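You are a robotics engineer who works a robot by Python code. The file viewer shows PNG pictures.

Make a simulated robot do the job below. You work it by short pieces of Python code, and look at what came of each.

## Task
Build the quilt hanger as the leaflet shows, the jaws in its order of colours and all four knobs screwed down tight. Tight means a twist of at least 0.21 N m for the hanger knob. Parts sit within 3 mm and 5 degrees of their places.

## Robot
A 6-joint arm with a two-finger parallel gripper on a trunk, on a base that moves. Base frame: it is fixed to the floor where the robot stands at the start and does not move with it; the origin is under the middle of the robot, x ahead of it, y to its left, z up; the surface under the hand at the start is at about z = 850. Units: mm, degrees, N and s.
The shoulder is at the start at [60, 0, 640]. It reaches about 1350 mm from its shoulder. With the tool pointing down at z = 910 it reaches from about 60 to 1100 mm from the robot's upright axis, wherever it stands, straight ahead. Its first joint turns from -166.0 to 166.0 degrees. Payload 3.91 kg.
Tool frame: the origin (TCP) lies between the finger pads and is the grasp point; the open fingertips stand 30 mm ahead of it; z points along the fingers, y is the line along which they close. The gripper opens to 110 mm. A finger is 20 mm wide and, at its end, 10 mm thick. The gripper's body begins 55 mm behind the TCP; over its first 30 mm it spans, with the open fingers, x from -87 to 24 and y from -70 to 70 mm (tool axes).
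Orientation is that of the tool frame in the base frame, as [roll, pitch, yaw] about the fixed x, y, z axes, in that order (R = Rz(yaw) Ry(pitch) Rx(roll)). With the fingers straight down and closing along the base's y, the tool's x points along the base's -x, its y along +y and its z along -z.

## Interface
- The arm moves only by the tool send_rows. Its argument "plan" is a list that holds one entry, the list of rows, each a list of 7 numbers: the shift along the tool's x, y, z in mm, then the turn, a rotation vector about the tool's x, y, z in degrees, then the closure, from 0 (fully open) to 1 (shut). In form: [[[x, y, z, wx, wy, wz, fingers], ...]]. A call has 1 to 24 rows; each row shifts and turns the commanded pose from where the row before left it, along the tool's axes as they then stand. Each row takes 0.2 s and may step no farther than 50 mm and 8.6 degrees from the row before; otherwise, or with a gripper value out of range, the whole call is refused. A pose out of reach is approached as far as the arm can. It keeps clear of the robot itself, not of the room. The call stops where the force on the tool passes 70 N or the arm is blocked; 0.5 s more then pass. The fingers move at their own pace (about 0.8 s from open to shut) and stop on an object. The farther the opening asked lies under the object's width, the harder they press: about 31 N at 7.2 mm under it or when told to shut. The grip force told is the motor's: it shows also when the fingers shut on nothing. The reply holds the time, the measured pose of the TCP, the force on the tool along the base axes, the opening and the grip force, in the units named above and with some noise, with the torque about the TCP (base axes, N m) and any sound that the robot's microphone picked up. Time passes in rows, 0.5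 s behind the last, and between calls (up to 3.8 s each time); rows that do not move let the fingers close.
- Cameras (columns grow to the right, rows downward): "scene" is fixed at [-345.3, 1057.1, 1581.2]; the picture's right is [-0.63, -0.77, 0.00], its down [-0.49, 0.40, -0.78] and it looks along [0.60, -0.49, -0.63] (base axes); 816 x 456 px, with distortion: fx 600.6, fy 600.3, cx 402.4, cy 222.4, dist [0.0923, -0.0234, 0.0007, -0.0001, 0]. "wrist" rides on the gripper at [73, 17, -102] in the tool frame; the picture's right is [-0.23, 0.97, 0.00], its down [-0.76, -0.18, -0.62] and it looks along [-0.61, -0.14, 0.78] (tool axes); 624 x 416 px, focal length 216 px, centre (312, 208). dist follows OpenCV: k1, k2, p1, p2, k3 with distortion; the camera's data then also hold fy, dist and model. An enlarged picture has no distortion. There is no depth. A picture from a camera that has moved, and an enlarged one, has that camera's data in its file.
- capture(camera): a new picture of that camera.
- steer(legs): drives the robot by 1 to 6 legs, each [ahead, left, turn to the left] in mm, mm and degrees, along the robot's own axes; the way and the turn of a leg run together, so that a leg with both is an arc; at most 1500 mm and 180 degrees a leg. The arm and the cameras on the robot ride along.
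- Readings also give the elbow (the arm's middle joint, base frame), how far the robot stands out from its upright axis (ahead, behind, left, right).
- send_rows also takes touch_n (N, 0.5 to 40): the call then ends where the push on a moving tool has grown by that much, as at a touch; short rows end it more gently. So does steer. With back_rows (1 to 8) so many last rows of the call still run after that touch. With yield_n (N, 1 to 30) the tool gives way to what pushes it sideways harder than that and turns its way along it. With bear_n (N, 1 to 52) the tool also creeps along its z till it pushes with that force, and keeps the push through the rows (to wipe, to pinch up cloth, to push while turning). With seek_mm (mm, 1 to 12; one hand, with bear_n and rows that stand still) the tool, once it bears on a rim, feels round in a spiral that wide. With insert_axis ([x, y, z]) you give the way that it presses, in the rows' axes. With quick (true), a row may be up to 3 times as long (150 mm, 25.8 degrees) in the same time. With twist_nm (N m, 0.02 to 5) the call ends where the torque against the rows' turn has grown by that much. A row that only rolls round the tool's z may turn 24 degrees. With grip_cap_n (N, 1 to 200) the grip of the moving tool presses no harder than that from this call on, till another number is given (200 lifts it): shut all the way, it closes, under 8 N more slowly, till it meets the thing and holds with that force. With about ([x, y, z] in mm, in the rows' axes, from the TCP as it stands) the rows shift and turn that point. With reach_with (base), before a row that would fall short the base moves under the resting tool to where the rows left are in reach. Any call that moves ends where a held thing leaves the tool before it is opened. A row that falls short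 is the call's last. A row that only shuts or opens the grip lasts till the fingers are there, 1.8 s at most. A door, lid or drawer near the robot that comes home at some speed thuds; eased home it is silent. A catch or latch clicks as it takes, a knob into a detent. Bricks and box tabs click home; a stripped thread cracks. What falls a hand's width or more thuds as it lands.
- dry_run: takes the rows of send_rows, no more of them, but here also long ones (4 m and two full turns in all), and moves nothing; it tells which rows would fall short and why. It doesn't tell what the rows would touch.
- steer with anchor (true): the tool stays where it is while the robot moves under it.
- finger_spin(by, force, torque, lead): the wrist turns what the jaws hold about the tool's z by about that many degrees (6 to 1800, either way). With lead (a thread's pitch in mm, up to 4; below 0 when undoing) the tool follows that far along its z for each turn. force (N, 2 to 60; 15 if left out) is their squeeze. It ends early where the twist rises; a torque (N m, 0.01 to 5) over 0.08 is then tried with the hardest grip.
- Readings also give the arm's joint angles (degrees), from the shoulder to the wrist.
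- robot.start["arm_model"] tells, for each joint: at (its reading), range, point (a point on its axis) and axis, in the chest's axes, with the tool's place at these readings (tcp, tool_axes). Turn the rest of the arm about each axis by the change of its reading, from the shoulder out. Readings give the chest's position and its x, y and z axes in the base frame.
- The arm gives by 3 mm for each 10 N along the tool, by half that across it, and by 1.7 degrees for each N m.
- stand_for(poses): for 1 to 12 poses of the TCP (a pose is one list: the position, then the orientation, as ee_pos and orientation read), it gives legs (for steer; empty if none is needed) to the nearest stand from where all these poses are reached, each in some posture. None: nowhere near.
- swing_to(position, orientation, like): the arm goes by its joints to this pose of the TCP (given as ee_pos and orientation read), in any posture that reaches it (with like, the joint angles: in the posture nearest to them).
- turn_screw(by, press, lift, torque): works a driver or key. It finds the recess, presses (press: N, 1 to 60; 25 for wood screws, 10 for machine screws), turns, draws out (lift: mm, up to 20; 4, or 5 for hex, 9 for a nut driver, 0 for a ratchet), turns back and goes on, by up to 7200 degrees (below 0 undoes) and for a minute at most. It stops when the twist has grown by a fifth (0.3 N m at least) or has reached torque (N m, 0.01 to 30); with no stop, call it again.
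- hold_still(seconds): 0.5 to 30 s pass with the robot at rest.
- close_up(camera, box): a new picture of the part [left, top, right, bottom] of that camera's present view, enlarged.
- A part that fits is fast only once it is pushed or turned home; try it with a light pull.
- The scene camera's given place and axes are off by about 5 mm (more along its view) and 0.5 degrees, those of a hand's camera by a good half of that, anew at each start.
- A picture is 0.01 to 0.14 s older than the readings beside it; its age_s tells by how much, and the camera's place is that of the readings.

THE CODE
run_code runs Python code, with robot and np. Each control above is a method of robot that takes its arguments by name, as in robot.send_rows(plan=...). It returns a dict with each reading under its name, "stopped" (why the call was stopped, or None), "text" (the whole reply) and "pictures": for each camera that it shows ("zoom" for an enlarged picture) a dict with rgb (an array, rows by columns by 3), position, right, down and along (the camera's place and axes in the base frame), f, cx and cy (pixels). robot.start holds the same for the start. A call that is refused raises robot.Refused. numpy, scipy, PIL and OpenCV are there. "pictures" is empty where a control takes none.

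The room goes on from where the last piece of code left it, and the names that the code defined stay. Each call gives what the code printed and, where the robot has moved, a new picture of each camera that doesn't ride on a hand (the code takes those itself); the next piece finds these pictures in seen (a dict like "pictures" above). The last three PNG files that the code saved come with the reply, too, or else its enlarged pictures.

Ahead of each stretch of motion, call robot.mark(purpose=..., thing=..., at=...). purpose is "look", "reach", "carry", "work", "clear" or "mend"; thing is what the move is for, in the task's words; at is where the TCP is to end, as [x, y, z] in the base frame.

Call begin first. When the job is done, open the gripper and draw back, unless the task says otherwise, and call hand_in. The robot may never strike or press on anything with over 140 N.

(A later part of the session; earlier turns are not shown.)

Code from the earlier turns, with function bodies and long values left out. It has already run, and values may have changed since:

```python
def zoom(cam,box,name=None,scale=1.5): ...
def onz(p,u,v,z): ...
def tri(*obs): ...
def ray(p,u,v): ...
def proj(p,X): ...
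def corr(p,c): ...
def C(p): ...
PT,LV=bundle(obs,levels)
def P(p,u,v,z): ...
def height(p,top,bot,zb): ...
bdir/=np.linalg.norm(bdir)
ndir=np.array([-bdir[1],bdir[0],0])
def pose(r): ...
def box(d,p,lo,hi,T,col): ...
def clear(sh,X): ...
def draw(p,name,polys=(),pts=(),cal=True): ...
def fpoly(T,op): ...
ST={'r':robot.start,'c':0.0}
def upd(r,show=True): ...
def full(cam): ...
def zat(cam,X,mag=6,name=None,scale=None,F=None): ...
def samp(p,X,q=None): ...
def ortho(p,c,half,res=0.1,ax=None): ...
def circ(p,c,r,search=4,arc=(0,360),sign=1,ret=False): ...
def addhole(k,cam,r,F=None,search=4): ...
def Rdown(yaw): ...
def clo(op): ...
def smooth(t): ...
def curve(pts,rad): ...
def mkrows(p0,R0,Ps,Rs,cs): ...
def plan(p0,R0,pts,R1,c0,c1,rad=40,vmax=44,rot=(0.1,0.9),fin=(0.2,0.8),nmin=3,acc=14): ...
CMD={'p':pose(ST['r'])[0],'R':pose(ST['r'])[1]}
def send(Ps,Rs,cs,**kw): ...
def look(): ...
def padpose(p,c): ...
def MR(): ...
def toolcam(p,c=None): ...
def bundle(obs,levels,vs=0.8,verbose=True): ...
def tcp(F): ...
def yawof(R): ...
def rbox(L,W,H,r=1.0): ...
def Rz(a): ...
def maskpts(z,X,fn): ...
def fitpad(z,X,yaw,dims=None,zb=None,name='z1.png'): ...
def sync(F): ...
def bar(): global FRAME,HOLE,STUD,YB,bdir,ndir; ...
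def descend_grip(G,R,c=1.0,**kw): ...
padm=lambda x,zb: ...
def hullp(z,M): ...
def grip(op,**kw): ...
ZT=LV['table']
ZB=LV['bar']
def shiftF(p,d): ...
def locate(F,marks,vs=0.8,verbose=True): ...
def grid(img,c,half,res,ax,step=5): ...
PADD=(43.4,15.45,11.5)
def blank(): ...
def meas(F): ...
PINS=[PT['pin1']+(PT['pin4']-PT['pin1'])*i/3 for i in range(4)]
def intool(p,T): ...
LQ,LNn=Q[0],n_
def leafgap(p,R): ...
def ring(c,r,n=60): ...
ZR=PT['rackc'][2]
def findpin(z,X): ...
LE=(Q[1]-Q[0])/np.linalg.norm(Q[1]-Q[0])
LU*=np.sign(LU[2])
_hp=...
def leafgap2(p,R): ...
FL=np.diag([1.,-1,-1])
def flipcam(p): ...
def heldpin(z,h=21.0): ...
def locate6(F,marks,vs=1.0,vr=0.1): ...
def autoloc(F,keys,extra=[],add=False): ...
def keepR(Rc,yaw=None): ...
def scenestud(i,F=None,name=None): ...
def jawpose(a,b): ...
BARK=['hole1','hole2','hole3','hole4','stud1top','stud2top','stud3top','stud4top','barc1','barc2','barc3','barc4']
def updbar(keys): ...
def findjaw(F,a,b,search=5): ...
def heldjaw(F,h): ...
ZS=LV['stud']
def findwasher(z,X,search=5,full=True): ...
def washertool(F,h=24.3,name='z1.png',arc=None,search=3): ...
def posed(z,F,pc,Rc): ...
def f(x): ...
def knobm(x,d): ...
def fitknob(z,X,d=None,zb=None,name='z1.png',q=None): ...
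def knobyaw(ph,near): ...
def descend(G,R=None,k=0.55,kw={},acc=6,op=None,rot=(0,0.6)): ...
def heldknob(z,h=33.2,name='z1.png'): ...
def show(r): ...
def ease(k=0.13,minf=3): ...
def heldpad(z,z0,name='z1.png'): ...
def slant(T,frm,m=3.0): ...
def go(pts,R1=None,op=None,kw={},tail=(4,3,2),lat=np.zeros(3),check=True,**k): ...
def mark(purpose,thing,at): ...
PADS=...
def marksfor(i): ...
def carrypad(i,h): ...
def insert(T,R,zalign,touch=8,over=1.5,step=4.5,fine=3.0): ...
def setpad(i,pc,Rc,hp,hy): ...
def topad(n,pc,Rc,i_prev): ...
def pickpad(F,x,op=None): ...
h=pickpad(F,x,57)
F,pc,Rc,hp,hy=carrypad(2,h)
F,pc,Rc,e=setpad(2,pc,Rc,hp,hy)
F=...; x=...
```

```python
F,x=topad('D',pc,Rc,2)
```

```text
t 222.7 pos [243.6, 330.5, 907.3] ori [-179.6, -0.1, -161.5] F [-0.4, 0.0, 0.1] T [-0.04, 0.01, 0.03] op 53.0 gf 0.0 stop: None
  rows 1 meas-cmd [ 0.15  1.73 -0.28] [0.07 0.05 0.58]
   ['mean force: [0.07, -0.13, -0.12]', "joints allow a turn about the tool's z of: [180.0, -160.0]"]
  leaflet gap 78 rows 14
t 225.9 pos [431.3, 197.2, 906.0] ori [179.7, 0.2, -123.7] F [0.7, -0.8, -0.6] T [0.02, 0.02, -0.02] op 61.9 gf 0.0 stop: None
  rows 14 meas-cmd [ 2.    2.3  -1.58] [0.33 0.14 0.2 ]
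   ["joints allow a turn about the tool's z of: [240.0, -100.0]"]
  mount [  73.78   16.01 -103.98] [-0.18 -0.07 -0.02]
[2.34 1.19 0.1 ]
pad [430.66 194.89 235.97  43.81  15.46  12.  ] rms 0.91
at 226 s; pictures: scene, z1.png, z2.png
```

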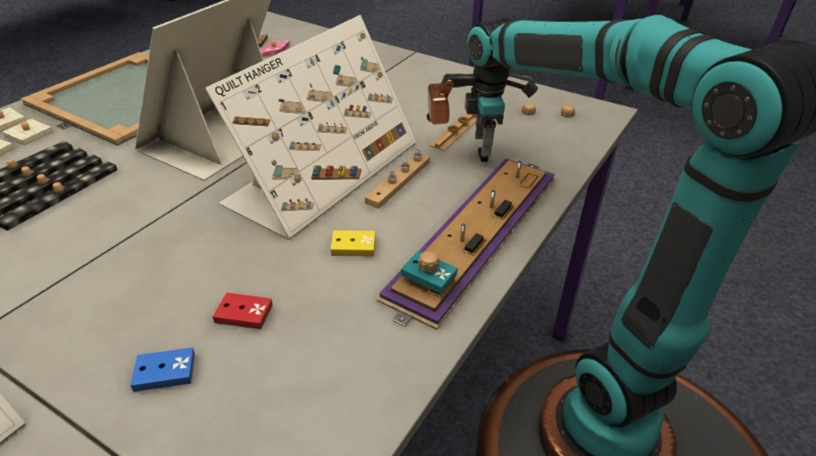

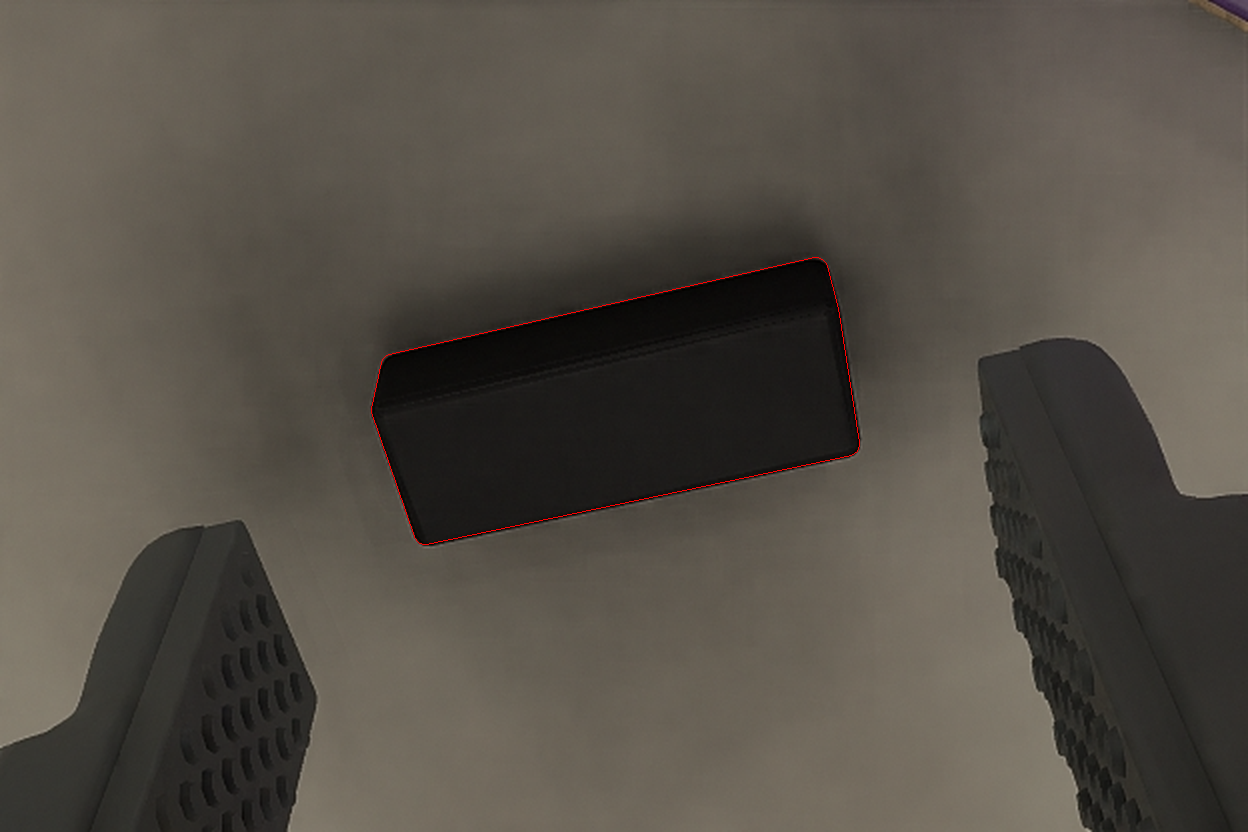

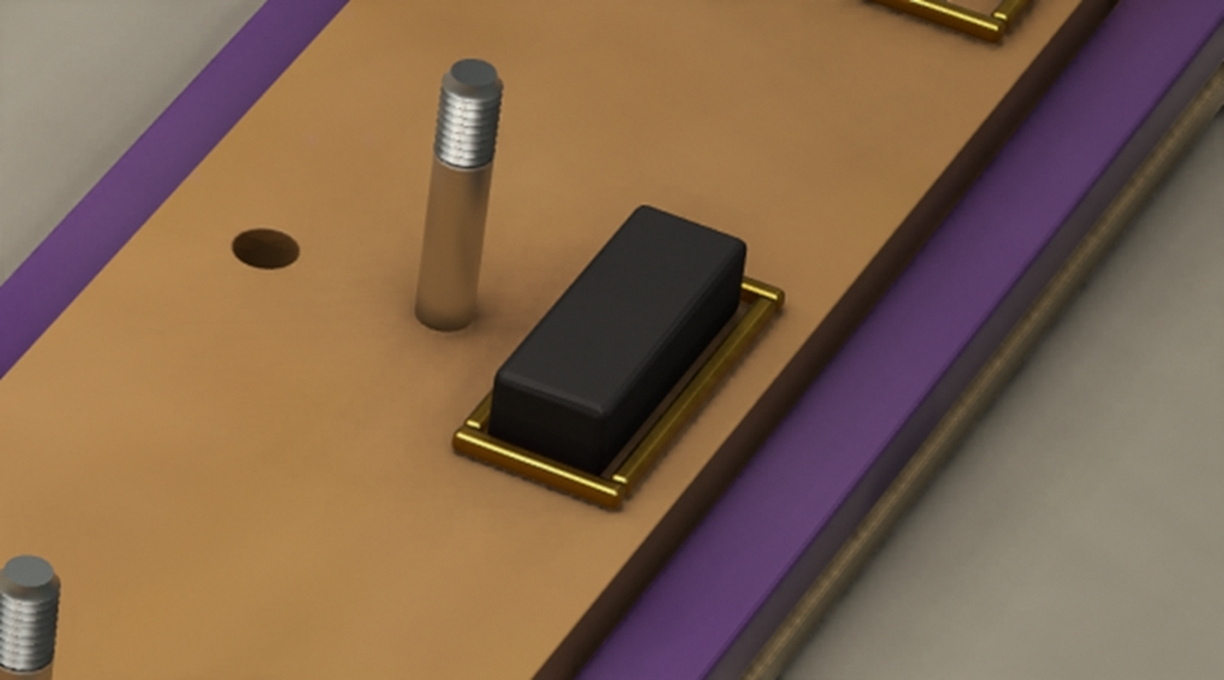

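```python
def pickpad(F,x,op=None):
    sync(F);G=np.r_[x[:2],ZT+36]
    r=descend(G,Rdown(x[2]),kw=dict(touch_n=4),acc=5,op=op)
    assert r['stopped'] is None
    F=look();h=meas(F)[0][2]-ZT
    r=grip(37.5);assert 40<r['opening']<45
    F=look();CMD['p']=0.5*(CMD['p']+meas(F)[0]);h=0.5*(h+meas(F)[0][2]-ZT);print('height in hand',h);return h
h=pickpad(F,x)
F,pc,Rc,hp,hy=carrypad(3,h)
```

```text
t 227.5 pos [430.1, 194.7, 883.1] ori [-179.9, 0.1, -123.7] F [-0.2, 0.9, 0.1] T [-0.01, 0.01, -0.01] op 61.9 gf 0.1 stop: None
  rows 5 meas-cmd [-0.56 -0.19 -1.48] [ 0.03 -0.14  0.33]
   ["joints allow a turn about the tool's z of: [240.0, -100.0]"]
  mount [  73.9    17.36 -102.66] [-0.09 -0.13 -0.06]
t 228.2 pos [429.9, 194.5, 882.6] ori [180.0, 0.1, -123.7] F [0.8, -1.1, -0.2] T [0.0, -0.01, -0.04] op 43.0 gf 24.7 stop: None
  rows 1 meas-cmd [-0.76 -0.39 -1.98] [ 0.08 -0.06  0.33]
   ['mean force: [-0.01, 0.1, -0.24]', "joints allow a turn about the tool's z of: [240.0, -100.0]"]
  mount [  73.85   17.46 -102.63] [-0.06 -0.1  -0.06]
height in hand 34.55282225258071
  leaflet gap 69 rows 12
t 231.0 pos [282.6, 216.6, 927.9] ori [-179.8, 0.2, -161.7] F [-0.5, 0.6, -0.2] T [0.02, 0.01, 0.0] op 43.0 gf 24.3 stop: None
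  rows 12 meas-cmd [-1.61  1.05 -0.48] [-0.13 -0.25  0.09]
   ["joints allow a turn about the tool's z of: [200.0, -140.0]"]
  mount [  72.6    17.55 -103.72] [-0.22  0.13 -0.04]
    hole3 [-0.08  2.92] 4.52 0.008 True
    stud3top [-0.05  2.82] 3.0 0.002 True
    stud4top [0.44 1.72] 2.99 0.033 True
  locate [ 0.35 -1.2  -1.03 -0.1  -0.02 -0.13] res [-3.   0.3  0.8 -0.   0.2 -0.2]
[-1.36  0.26 -0.33] 198.24285233126074 [  0.08  -0.22 -57.3 ]
held pad [-0.07  0.  ] 36 2.1
at 231 s; pictures: scene, z1.png, z2.png
```

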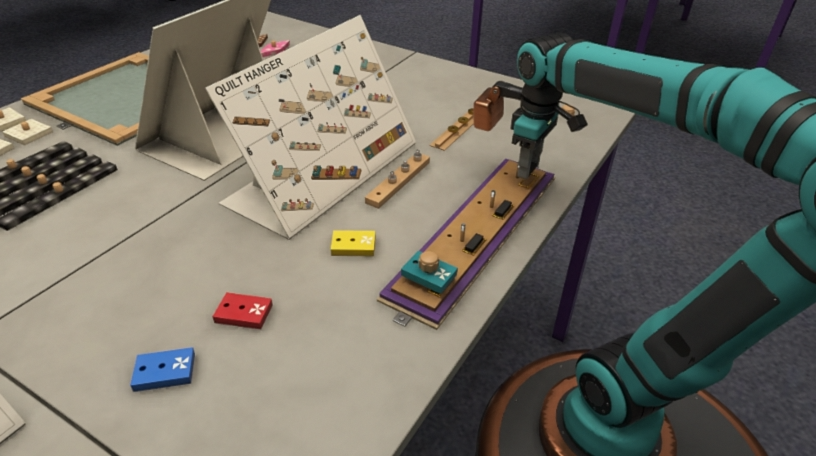

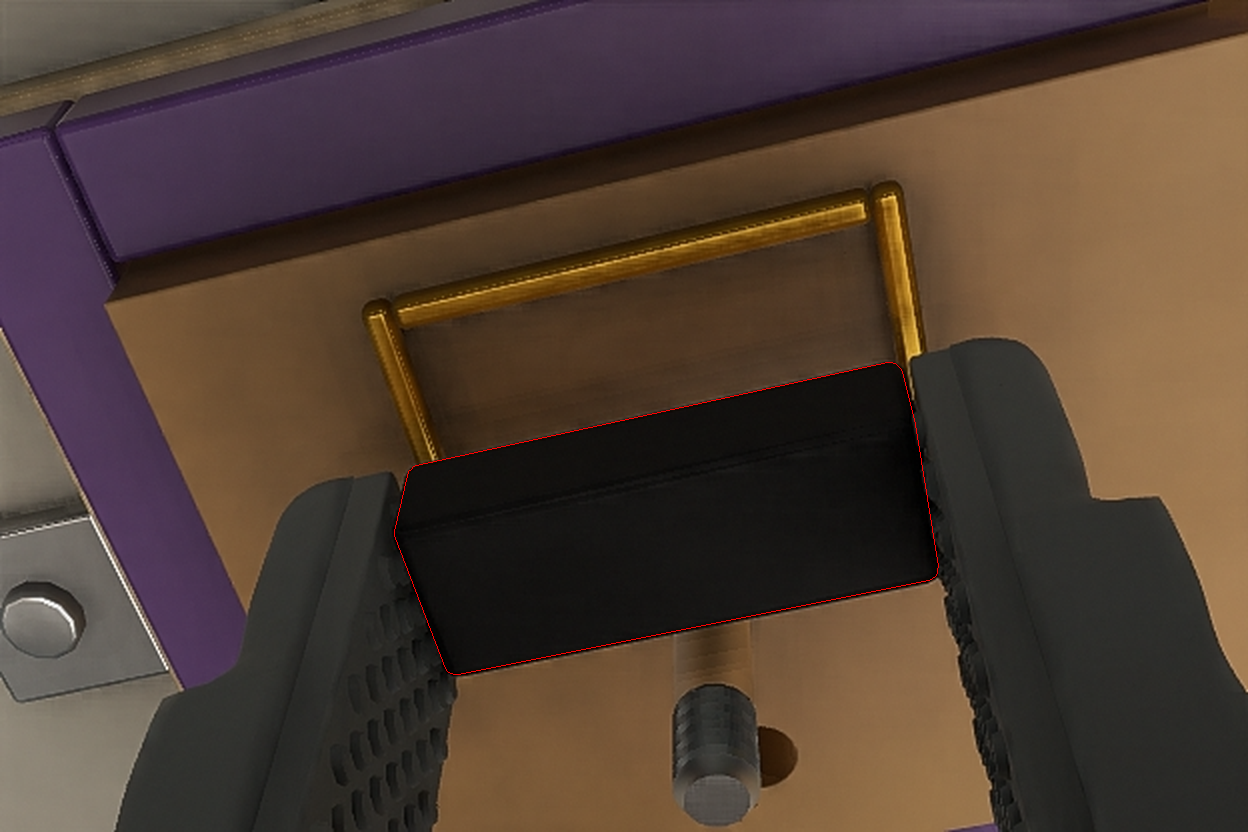

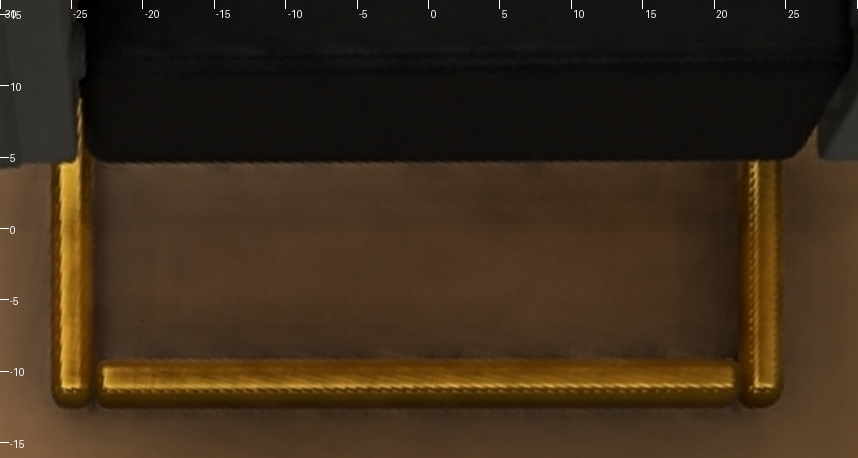

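```python
FRAME[3]=FRAME[3]-0.4*bdir
F,pc,Rc,e=setpad(3,pc,Rc,hp,hy)
```

```text
shift [ -2.86  -1.77 -21.68]
t 233.1 pos [280.2, 214.7, 907.3] ori [-179.8, 0.2, -161.7] F [0.0, 0.3, 0.8] T [0.01, 0.0, 0.0] op 43.0 gf 24.3 stop: stopped in row 7: the force on the tool changed by as much as was asked; the commanded pose now lies on the row's line, as far along as the tool got
  rows 7 meas-cmd [0.21 0.65 3.93] [ 0.09 -0.17  0.09]
   ["joints allow a turn about the tool's z of: [200.0, -140.0]", "stopped in row 7: the force on the tool changed by as much as was asked; the commanded pose now lies on the row's line, as far along as the tool got"]
  mount [  72.54   16.48 -102.21] [-0.21  0.04  0.01]
    hole3 [0.73 1.37] 4.49 0.037 True
    stud3top [-1.97 -3.22] 3.25 0.262 False
    stud4top [0.81 0.95] 2.96 0.026 True
  locate [-0.38 -0.84 -0.37 -0.03  0.02  0.01] res [-0.  -0.1 -0.1  0.1]
pad error n,b,z 0.08444855280753702 0.49929523830393674 0.3233468441678724 yaw 0.11738610589713971
at 233 s; pictures: scene, z1.png, z2.png
```

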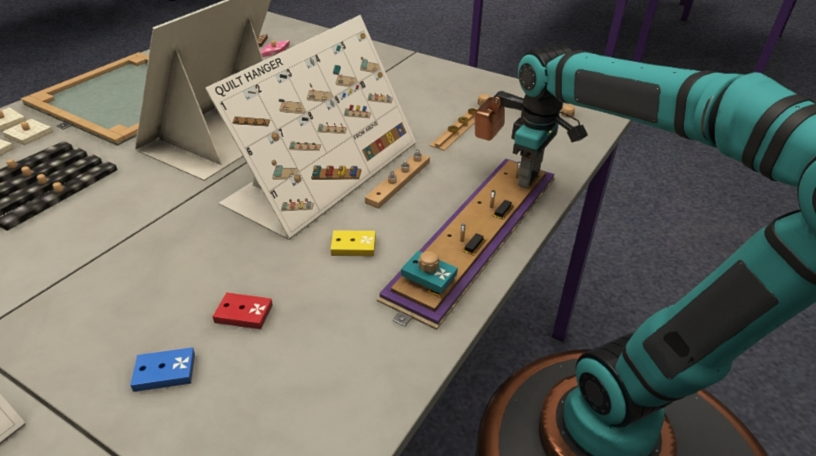

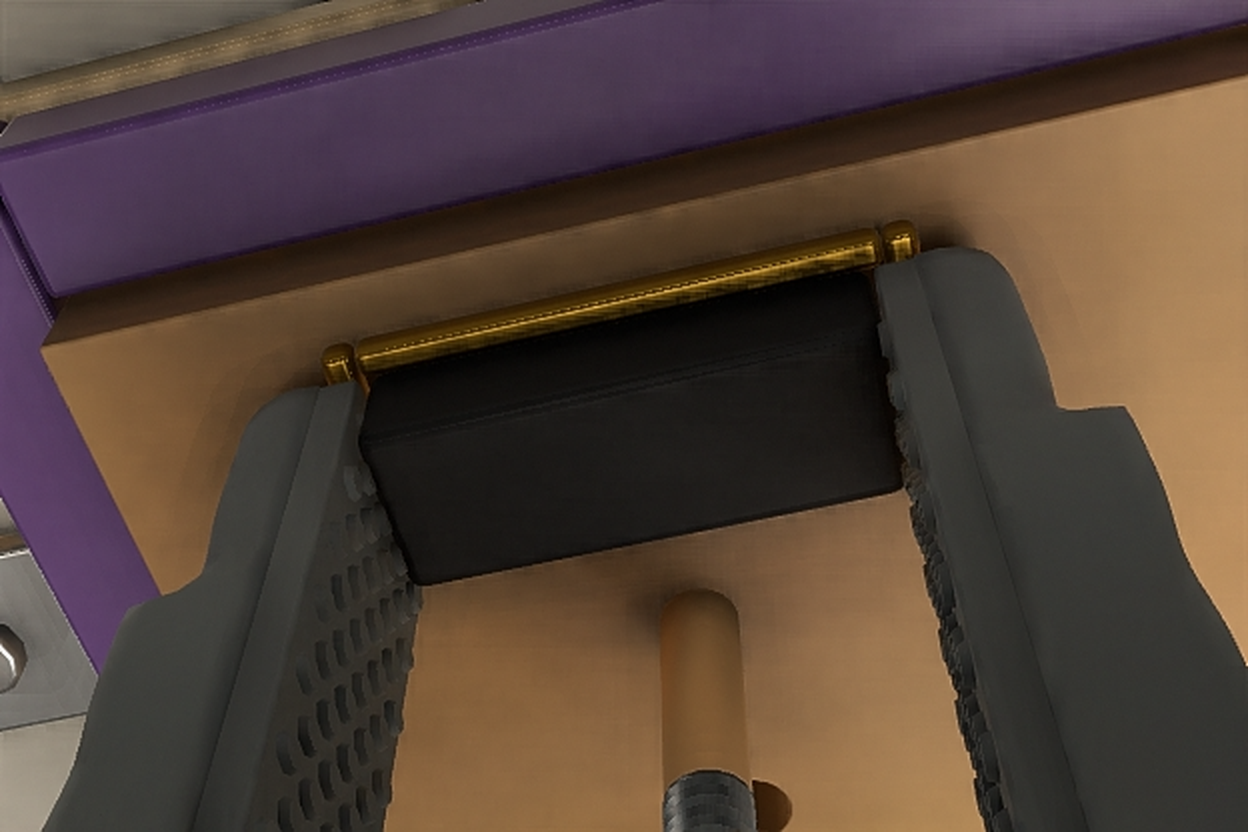

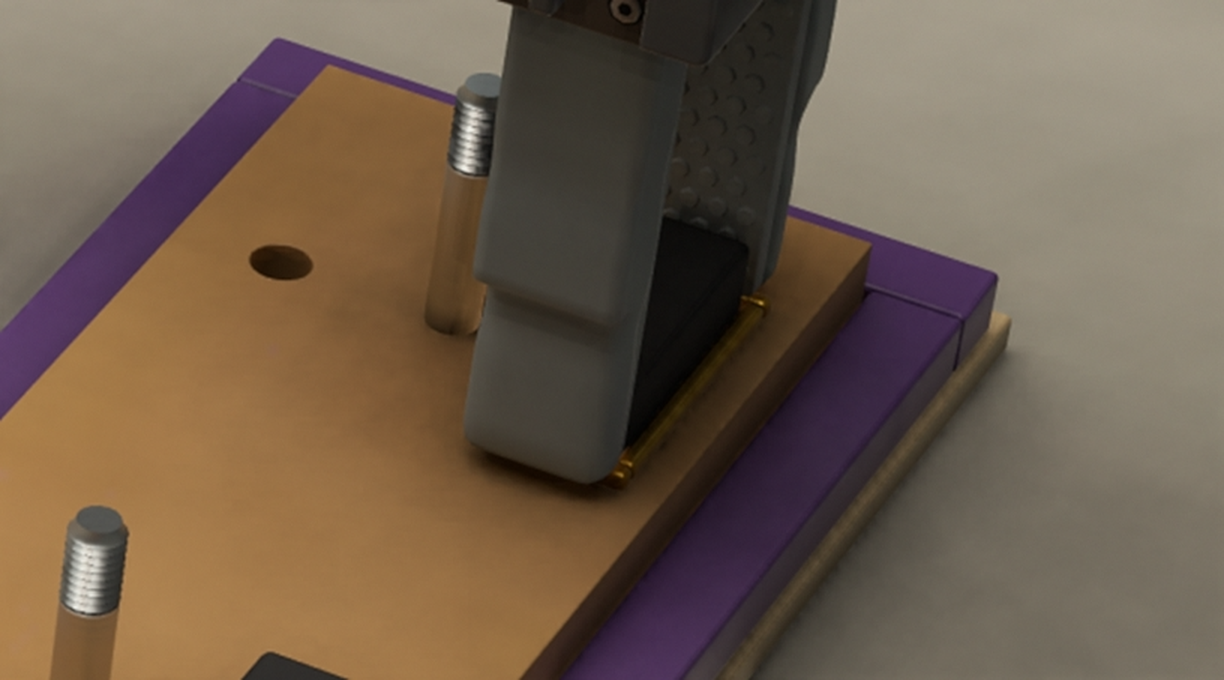

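```python
PINS=[p+[-0.7,1.5,0] for p in PINS]
def topin(j,rise=38):
    X=PINS[j];H=np.r_[X[:2],924];p=CMD['p']
    mark('reach','pin',np.r_[X[:2],ZR+33])
    go([np.r_[p[:2],978],np.r_[X[:2],978],H],Rdown(YB+90),op=36,rad=[(rise,45),(60,40)],fin=(0.3,0.7),rot=(0.12,0.8),acc=13)
    F=look();print(tcp(F)[0]-CMD['p'])
    z=zat('wrist',X-[0,0,10],5,F=F);c=findpin(z,X);draw(z,'z1.png',[(ring(c,8.4),'red')]);return F,c
CMD['p'],CMD['R']=pc,Rc
mark('clear','pad',np.r_[pc[:2],960]);grip(53)
F,c=topin(3)
updbar(['hole2','hole3','hole4'])
zs=zat('scene',FRAME[2]+[0,0,5],3.6)
draw(zs,'z2.png',[(hullp(zs,rbox(*PADD)@Rz(YB).T+FRAME[i]),'red') for i in(1,2,3)])
```

```text
t 233.7 pos [281.9, 213.6, 907.1] ori [-179.9, 0.1, -161.7] F [0.1, 0.5, 0.8] T [0.01, -0.02, 0.0] op 53.2 gf 0.3 stop: None
  rows 1 meas-cmd [1.7  0.06 0.41] [ 0.07  0.   -0.03]
   ['mean force: [-0.08, 0.0, -0.01]', "joints allow a turn about the tool's z of: [200.0, -140.0]"]
  leaflet gap 25 rows 23
t 238.7 pos [495.6, 334.6, 925.0] ori [179.8, 0.0, -71.7] F [0.0, 1.8, -0.7] T [0.02, -0.03, 0.0] op 35.9 gf 0.0 stop: None
  rows 23 meas-cmd [1.31 2.13 1.  ] [-0.06  0.19  0.09]
   ["joints allow a turn about the tool's z of: [270.0, -60.0]"]
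  mount [  74.26   19.12 -102.33] [-0.01 -0.02  0.14]
[0.09 0.3  1.04]
pin [493.18 333.1  876.2 ] 8.37138924483285 0.03391483905147297 (array([493.16, 333.  , 864.7 ]), np.float64(8.914680671977571), 0.03417144252201876)
    hole2 [0.14 0.3 ] 4.42 0.036 True
    hole3 [0.08 0.32] 4.42 0.037 True
    hole4 [-0.05  0.43] 4.41 0.041 True
  bar [ 0.12  0.36 -0.03] [-0.01  0.06 -0.02  0.03  0.04 -0.11]
at 239 s; pictures: scene, z1.png, z2.png
```

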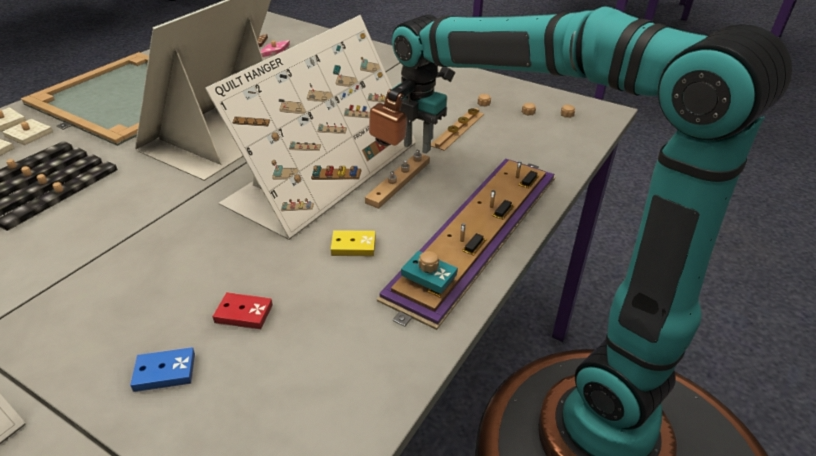

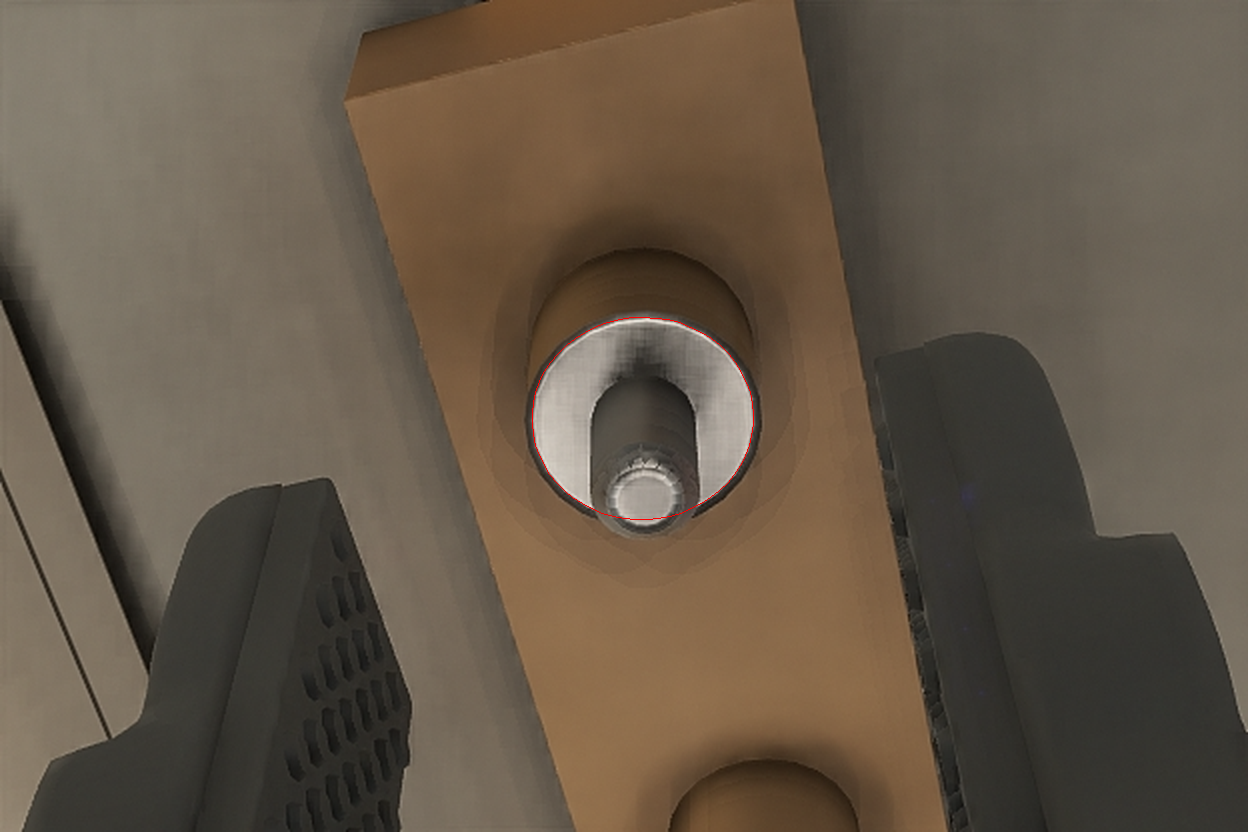

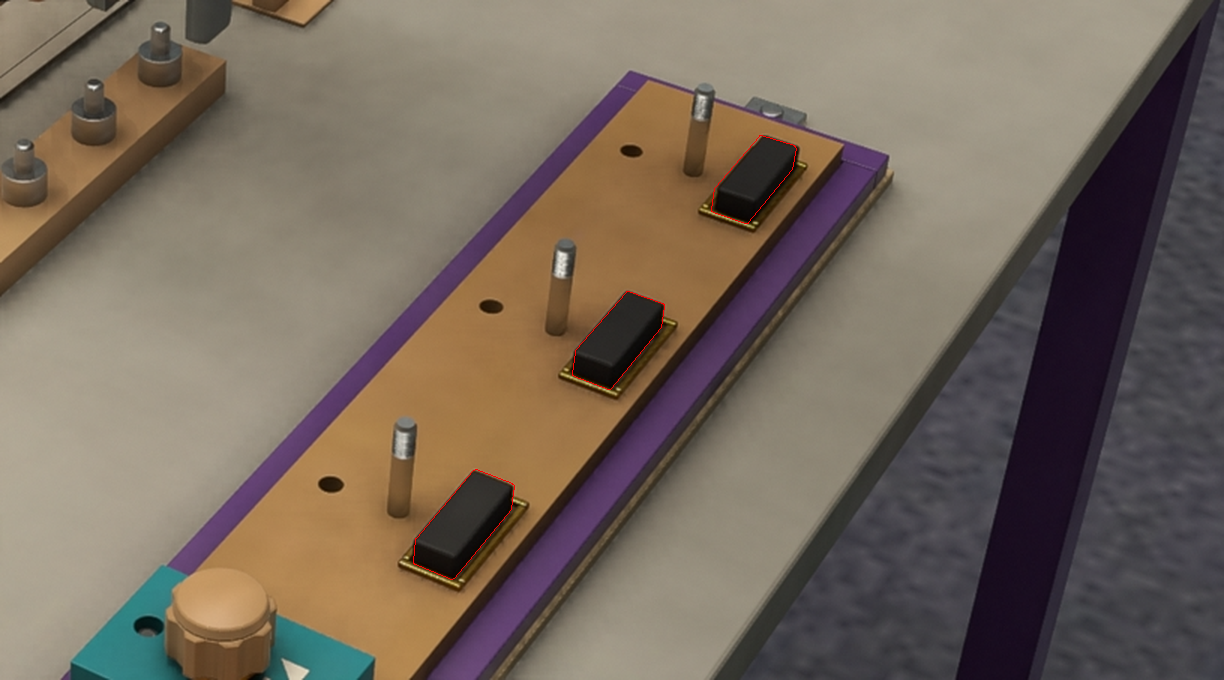

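```python
Fs=full('scene');Hs=[];Ss=[]
for i in(1,2,3):
    k='hole%d'%(i+1);Hs.append(circ(zat('scene',PT[k],10,F=Fs),PT[k],4.42,1.5)[0])
    k='stud%dtop'%(i+1);zz_=zat('scene',PT[k],10,F=Fs);Ss.append((zz_,circ(zz_,PT[k],2.97,1.6,sign=0)))
Hs=np.array(Hs);print(np.diff(Hs,axis=0),np.linalg.norm(np.diff(Hs,axis=0),axis=1))
sp=(Hs[2]-Hs[0])/2;sp[2]=0;b_=sp/np.linalg.norm(sp);n_=np.array([-b_[1],b_[0],0])
for H_,(zz_,(c_,rr,e_)) in zip(Hs,Ss):
    o,d=ray(C(zz_),*proj(C(zz_),c_));t=((H_-o)@b_)/(d@b_);X_=o+t*d;print('stud: n offset',(X_-H_)@n_,'z',X_[2],rr,e_)
for i in range(4):
    PT['hole%d'%(i+1)]=np.r_[(Hs.mean(0)+sp*(i-2))[:2],ZB];PT['stud%dtop'%(i+1)]=np.r_[(PT['hole%d'%(i+1)]-26.1*n_)[:2],ZS+0.15]
PT0={k:PT[k].copy() for k in BARK};bar()
def pickpin(F,c):
    sync(F);G=np.r_[c[:2],ZR+33]
    r=descend(G,Rdown(YB+90),kw=dict(touch_n=4),acc=5);assert r['stopped'] is None
    F=look();z=zat('wrist',c,5,F=F);c2=findpin(z,c);p,R=tcp(F);t=R.T@(c2-p);print('pin in tool',t)
    r=grip(9);assert 14<r['opening']<19
    F=look();h=0.5*(t[2]+11.5+meas(F)[0][2]-ZR);CMD['p']=0.5*(CMD['p']+meas(F)[0]);return h
def heldpin(z,h,name='z1.png'):
    q=flipcam(z);a0=np.degrees(np.arctan2(-17,73))
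    cb=circ(q,[0,0.15,-h],8.95,2,arc=(a0-50,a0+50),sign=0);ct=circ(q,np.r_[cb[0][:2]+(cb[1]-8.95)*np.array([.97,-.23]),-h+11.5],8.4,0.4,arc=(a0-55,a0+55),sign=0)
    u=np.array([np.cos(np.radians(a0)),np.sin(np.radians(a0)),0])
    cb_=cb[0]+(cb[1]-8.98)*u;ct_=ct[0]+(ct[1]-8.42)*u
    print('   pin bottom',FL@cb_,round(cb[1],2),round(cb[2],3),'top',FL@ct_,round(ct[1],2),round(ct[2],3))
    draw(q,name,[(ring(cb_,8.98),'red'),(ring(ct_,8.42),'lime')]);return FL@cb_
def carrypin(i,h):
    T=np.r_[HOLE[i][:2],ZB+h];p=CMD['p'];a=slant(T,p,2.5)
    mark('carry','pin',T)
    go([np.r_[p[:2],962],np.r_[(T-a)[:2],962],T-a+[0,0,24]],Rdown(YB),rad=[(42,50),(40,18)],lat=1.3*a,rot=(0.22,0.98),acc=9,tail=(4,3,2))
    F=look();pc,Rc=autoloc(F,[('hole%d'%(i+1),(-100,100))]+marksfor(i));print(pc-CMD['p'],yawof(Rc),Rc[:,2]*57.3)
    z=zat('wrist',HOLE[i]+[0,0,18],5,F=F);hp=heldpin(z,h)
    return F,pc,Rc,hp
h=pickpin(F,c)
F,pc,Rc,hp=carrypin(3,h)
```

```text
[[  37.53 -114.23   -0.  ]
 [  37.54 -114.17   -0.02]] [120.24 120.18]
stud: n offset -26.135710735659874 z 910.9053389833628 2.9779210253238095 0.007646488344898117
stud: n offset -26.09513311791063 z 910.8607501864356 2.960846314685908 0.0374093474236632
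stud: n offset -26.125600233516433 z 910.8670603826646 2.964581206934082 0.04313328666074767
t 240.5 pos [493.6, 333.6, 897.0] ori [179.9, 0.0, -71.7] F [0.3, -0.7, 0.3] T [-0.02, -0.03, 0.0] op 35.9 gf 0.0 stop: None
  rows 5 meas-cmd [ 0.42  0.5  -0.7 ] [-0.03  0.09  0.1 ]
   ["joints allow a turn about the tool's z of: [270.0, -60.0]"]
  mount [  73.91   18.09 -103.57] [-0.3  -0.14  0.17]
pin [492.81 332.15 876.2 ] 8.389557216575273 0.034208997692855014 (array([492.53, 331.37, 864.7 ]), np.float64(8.292765465783166), 0.07408595778602045)
pin in tool [ 0.36 -0.06 22.14]
t 241.0 pos [493.2, 334.0, 897.8] ori [-179.8, 0.3, -71.7] F [-0.5, -0.3, 0.6] T [0.02, -0.01, -0.01] op 16.6 gf 21.1 stop: None
  rows 1 meas-cmd [0.02 0.9  0.1 ] [ 0.35 -0.1   0.1 ]
   ['mean force: [-0.11, -0.21, -0.25]', "joints allow a turn about the tool's z of: [270.0, -60.0]"]
  mount [  74.01   18.19 -102.75] [-0.14  0.05  0.03]
  leaflet gap 14 rows 21
Traceback (most recent call last):
  File "code72", line 34, in <module>
    F,pc,Rc,hp=carrypin(3,h)
               ~~~~~~~~^^^^^
  File "code72", line 29, in carrypin
    go([np.r_[p[:2],962],np.r_[(T-a)[:2],962],T-a+[0,0,24]],Rdown(YB),rad=[(42,50),(40,18)],lat=1.3*a,rot=(0.22,0.98),acc=9,tail=(4,3,2))
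    ~~^^^^^^^^^^^^^^^^^^^^^^^^^^^^^^^^^^^^^^^^^^^^^^^^^^^^^^^^^^^^^^^^^^^^^^^^^^^^^^^^^^^^^^^^^^^^^^^^^^^^^^^^^^^^^^^^^^^^^^^^^^^^^^^^^^^
  File "code62", line 30, in go
    assert g>15 or not check
           ^^^^^^^^^^^^^^^^^
AssertionError
at 241 s; pictures: scene, 456_zoom.png, 457_zoom.png, 460_zoom.png
```

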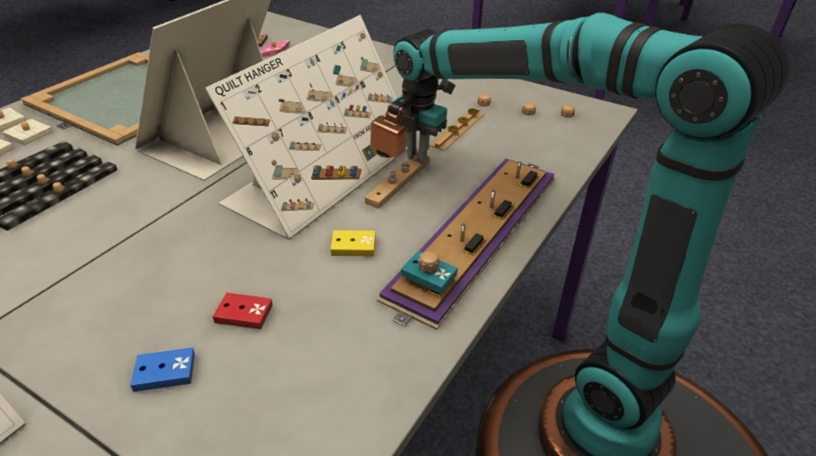

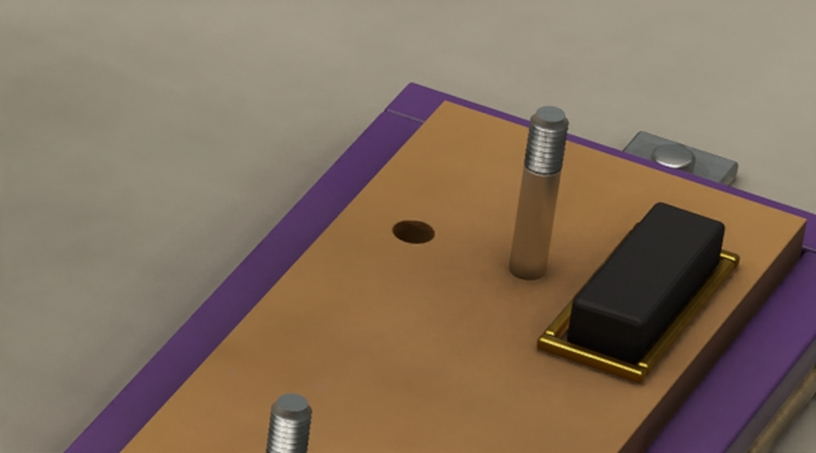

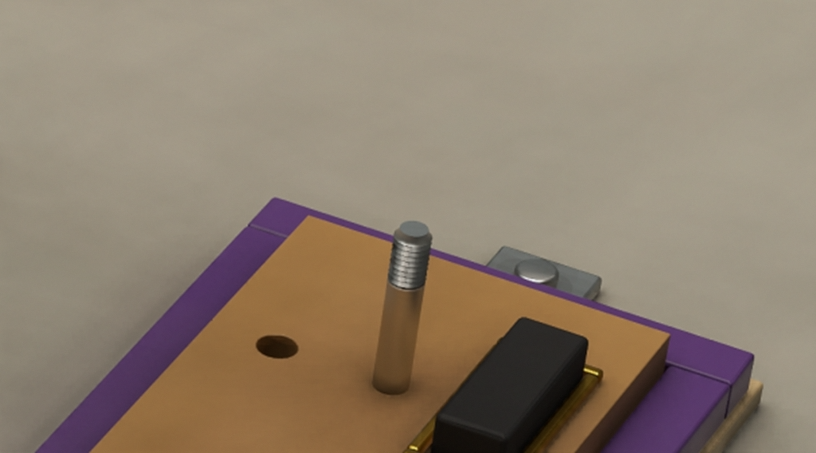

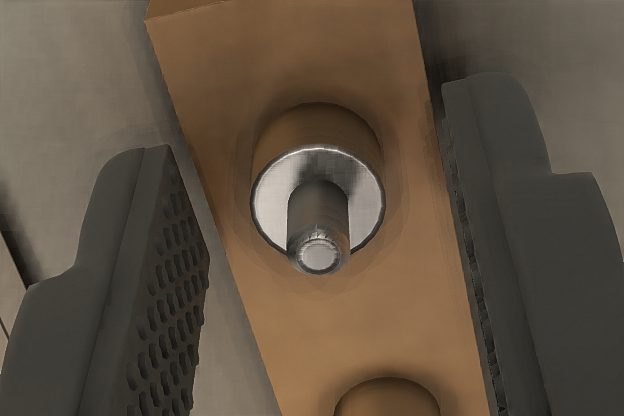

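```python
def carrypin(i,h):
    T=np.r_[HOLE[i][:2],ZB+h];p=CMD['p'];a=slant(T,p,2.5)
    mark('carry','pin',T)
    go([np.r_[p[:2],962],np.r_[(T-a)[:2],962],T-a+[0,0,24]],Rdown(YB+15),rad=[(42,50),(40,18)],lat=1.3*a,rot=(0.32,1.0),acc=9,tail=(4,3,2))
    F=look();pc,Rc=autoloc(F,[('hole%d'%(i+1),(-100,100))]+marksfor(i));print(pc-CMD['p'],yawof(Rc),Rc[:,2]*57.3)
    z=zat('wrist',HOLE[i]+[0,0,18],5,F=F);hp=heldpin(z,h)
    return F,pc,Rc,hp
F,pc,Rc,hp=carrypin(3,h)
```

```text
leaflet gap 14 rows 20
Traceback (most recent call last):
  File "code73", line 9, in <module>
    F,pc,Rc,hp=carrypin(3,h)
               ~~~~~~~~^^^^^
  File "code73", line 5, in carrypin
    go([np.r_[p[:2],962],np.r_[(T-a)[:2],962],T-a+[0,0,24]],Rdown(YB+15),rad=[(42,50),(40,18)],lat=1.3*a,rot=(0.32,1.0),acc=9,tail=(4,3,2))
    ~~^^^^^^^^^^^^^^^^^^^^^^^^^^^^^^^^^^^^^^^^^^^^^^^^^^^^^^^^^^^^^^^^^^^^^^^^^^^^^^^^^^^^^^^^^^^^^^^^^^^^^^^^^^^^^^^^^^^^^^^^^^^^^^^^^^^^^
  File "code62", line 30, in go
    assert g>15 or not check
           ^^^^^^^^^^^^^^^^^
AssertionError
at 241 s; pictures: none, as the robot has not moved
```

```python
print(leafgap2(CMD['p'],CMD['R']))
_hp0=_hp[:-2].copy()
def leafgap2(p,R):
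    w=55*(1-ST['c'])+14;pts=np.r_[_hp0,[(0,w,30),(0,-w,30)]]
    d=p+pts@R.T-LQ;a,b,c=d@LE,d@LU,d@LNn
    da=np.maximum(np.maximum(-15-a,a-412),0);db=np.maximum(np.maximum(-15-b,b-290),0)
    return np.sqrt(da**2+db**2+np.maximum(c,0)**2).min()
print(leafgap2(CMD['p'],CMD['R']))
F,pc,Rc,hp=carrypin(3,h)
```

```text
12.67750990556251
32.671326990245284
  leaflet gap 34 rows 20
t 245.4 pos [333.5, 232.2, 927.5] ori [179.8, -0.1, -146.7] F [0.2, 0.1, 0.3] T [0.02, 0.02, 0.04] op 16.6 gf 21.5 stop: None
  rows 20 meas-cmd [ 1.64  0.78 -1.8 ] [0.11 0.19 0.1 ]
   ["joints allow a turn about the tool's z of: [210.0, -130.0]"]
  mount [  74.54   16.66 -102.61] [-0.12 -0.2  -0.01]
    hole4 [0.46 0.52] 4.67 0.039 False
    hole2 [ 0.35 -0.05] 4.46 0.034 True
    hole3 [0.34 0.09] 4.48 0.029 True
    stud3top [ 0.34 -0.33] 2.96 0.007 True
    stud4top [0.24 0.33] 2.94 0.053 True
  locate [-0.45 -0.17  0.83 -0.11  0.04 -0.05] res [-0.2 -0.4 -0.7 -0.6  0.7  1.4 -0.1 -0.3]
[ 0.28 -0.63 -0.56] 213.28816308040416 [ -0.09   0.05 -57.3 ]
   pin bottom [ 0.21 -0.24 33.47] 8.82 0.041 top [ 0.05 -0.34 21.97] 8.57 0.04
at 245 s; pictures: scene, z1.png
```

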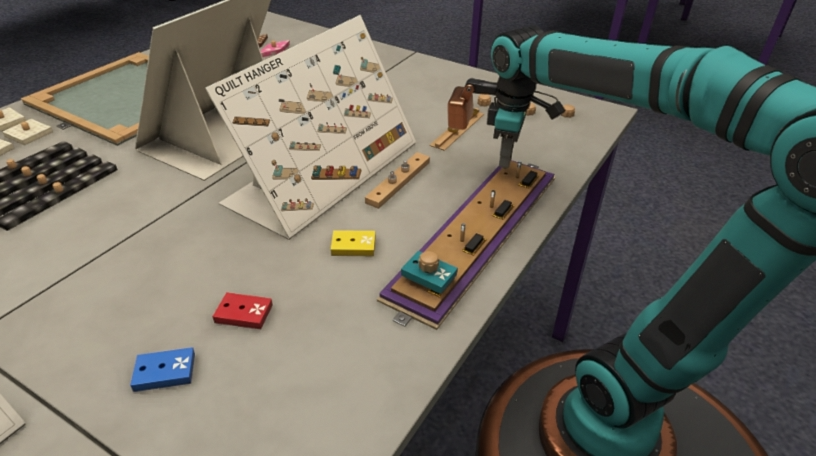

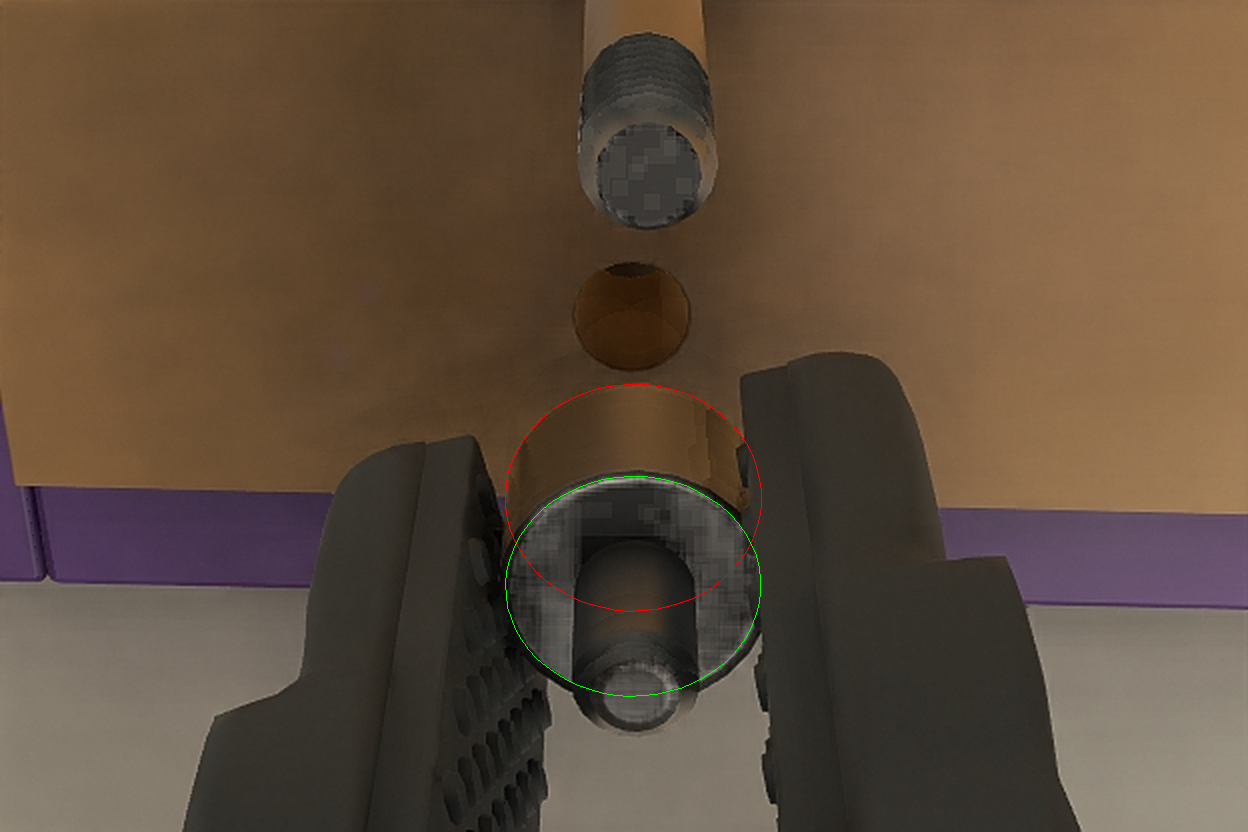

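```python
def holenow(i,F,pc,Rc,arc=(-110,110)):
    z=zat('wrist',HOLE[i],6,F=F);a0=np.degrees(np.arctan2(*(z['position']-HOLE[i])[1::-1]))
    c,rr,e=circ(z,HOLE[i]+tcp(F)[0]*[1,1,0]-pc*[1,1,0],4.55,2,arc=(a0+arc[0],a0+arc[1]));X=onz(posed(z,F,pc,Rc),*proj(C(z),c),ZB)
    print('hole seen - map',X-HOLE[i],rr,e);return X if np.linalg.norm(X-HOLE[i])<0.6 else HOLE[i]
def setpin(i,F,pc,Rc,hp,arc=(-180,180)):
    Hh=0.5*(holenow(i,F,pc,Rc,arc)+HOLE[i]);CMD['p'],CMD['R']=pc,Rc
    T=Hh-Rc@(hp+[0,0,11]);T[2]=ZB+hp[2];print('shift',T-pc)
    r=insert(T,Rc,T[2]+14,touch=13,over=4.5,step=3.5)
    F=look();p2,R2=autoloc(F,marksfor(i));e=p2+R2@hp-HOLE[i];print('pin error n,b,z',e@ndir,e@bdir,e[2])
    zat('wrist',HOLE[i]+[0,0,10],5,'z1.png',F=F);zat('scene',HOLE[i]+[0,0,12],10,'z2.png')
    return F,p2,R2,e
F,pc,Rc,e=setpin(3,F,pc,Rc,hp)
```

```text
hole seen - map [0.1  0.07 0.  ] 4.563094125042093 0.041230666292843665
shift [ -2.97  -1.15 -23.44]
t 247.8 pos [330.5, 231.4, 905.9] ori [180.0, 0.3, -146.6] F [0.6, 0.3, 9.6] T [0.01, 0.0, 0.02] op 16.6 gf 21.0 stop: None
  rows 10 meas-cmd [1.33 1.77 5.1 ] [ 0.11 -0.34  0.11]
   ["joints allow a turn about the tool's z of: [210.0, -130.0]"]
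  mount [  73.53   17.93 -102.09] [-0.12  0.1   0.04]
    hole3 [0.1  2.19] 4.5 0.007 True
    stud3top [0.01 1.94] 2.97 0.007 True
    stud4top [0.35 2.12] 3.06 0.132 False
  locate [-0.01 -1.97  0.23 -0.06  0.05 -0.02] res [-0.6 -1.2  0.3  0.7]
pin error n,b,z 0.24118175854522747 0.16789211033393814 0.34004176258724783
at 248 s; pictures: scene, z1.png, z2.png
```

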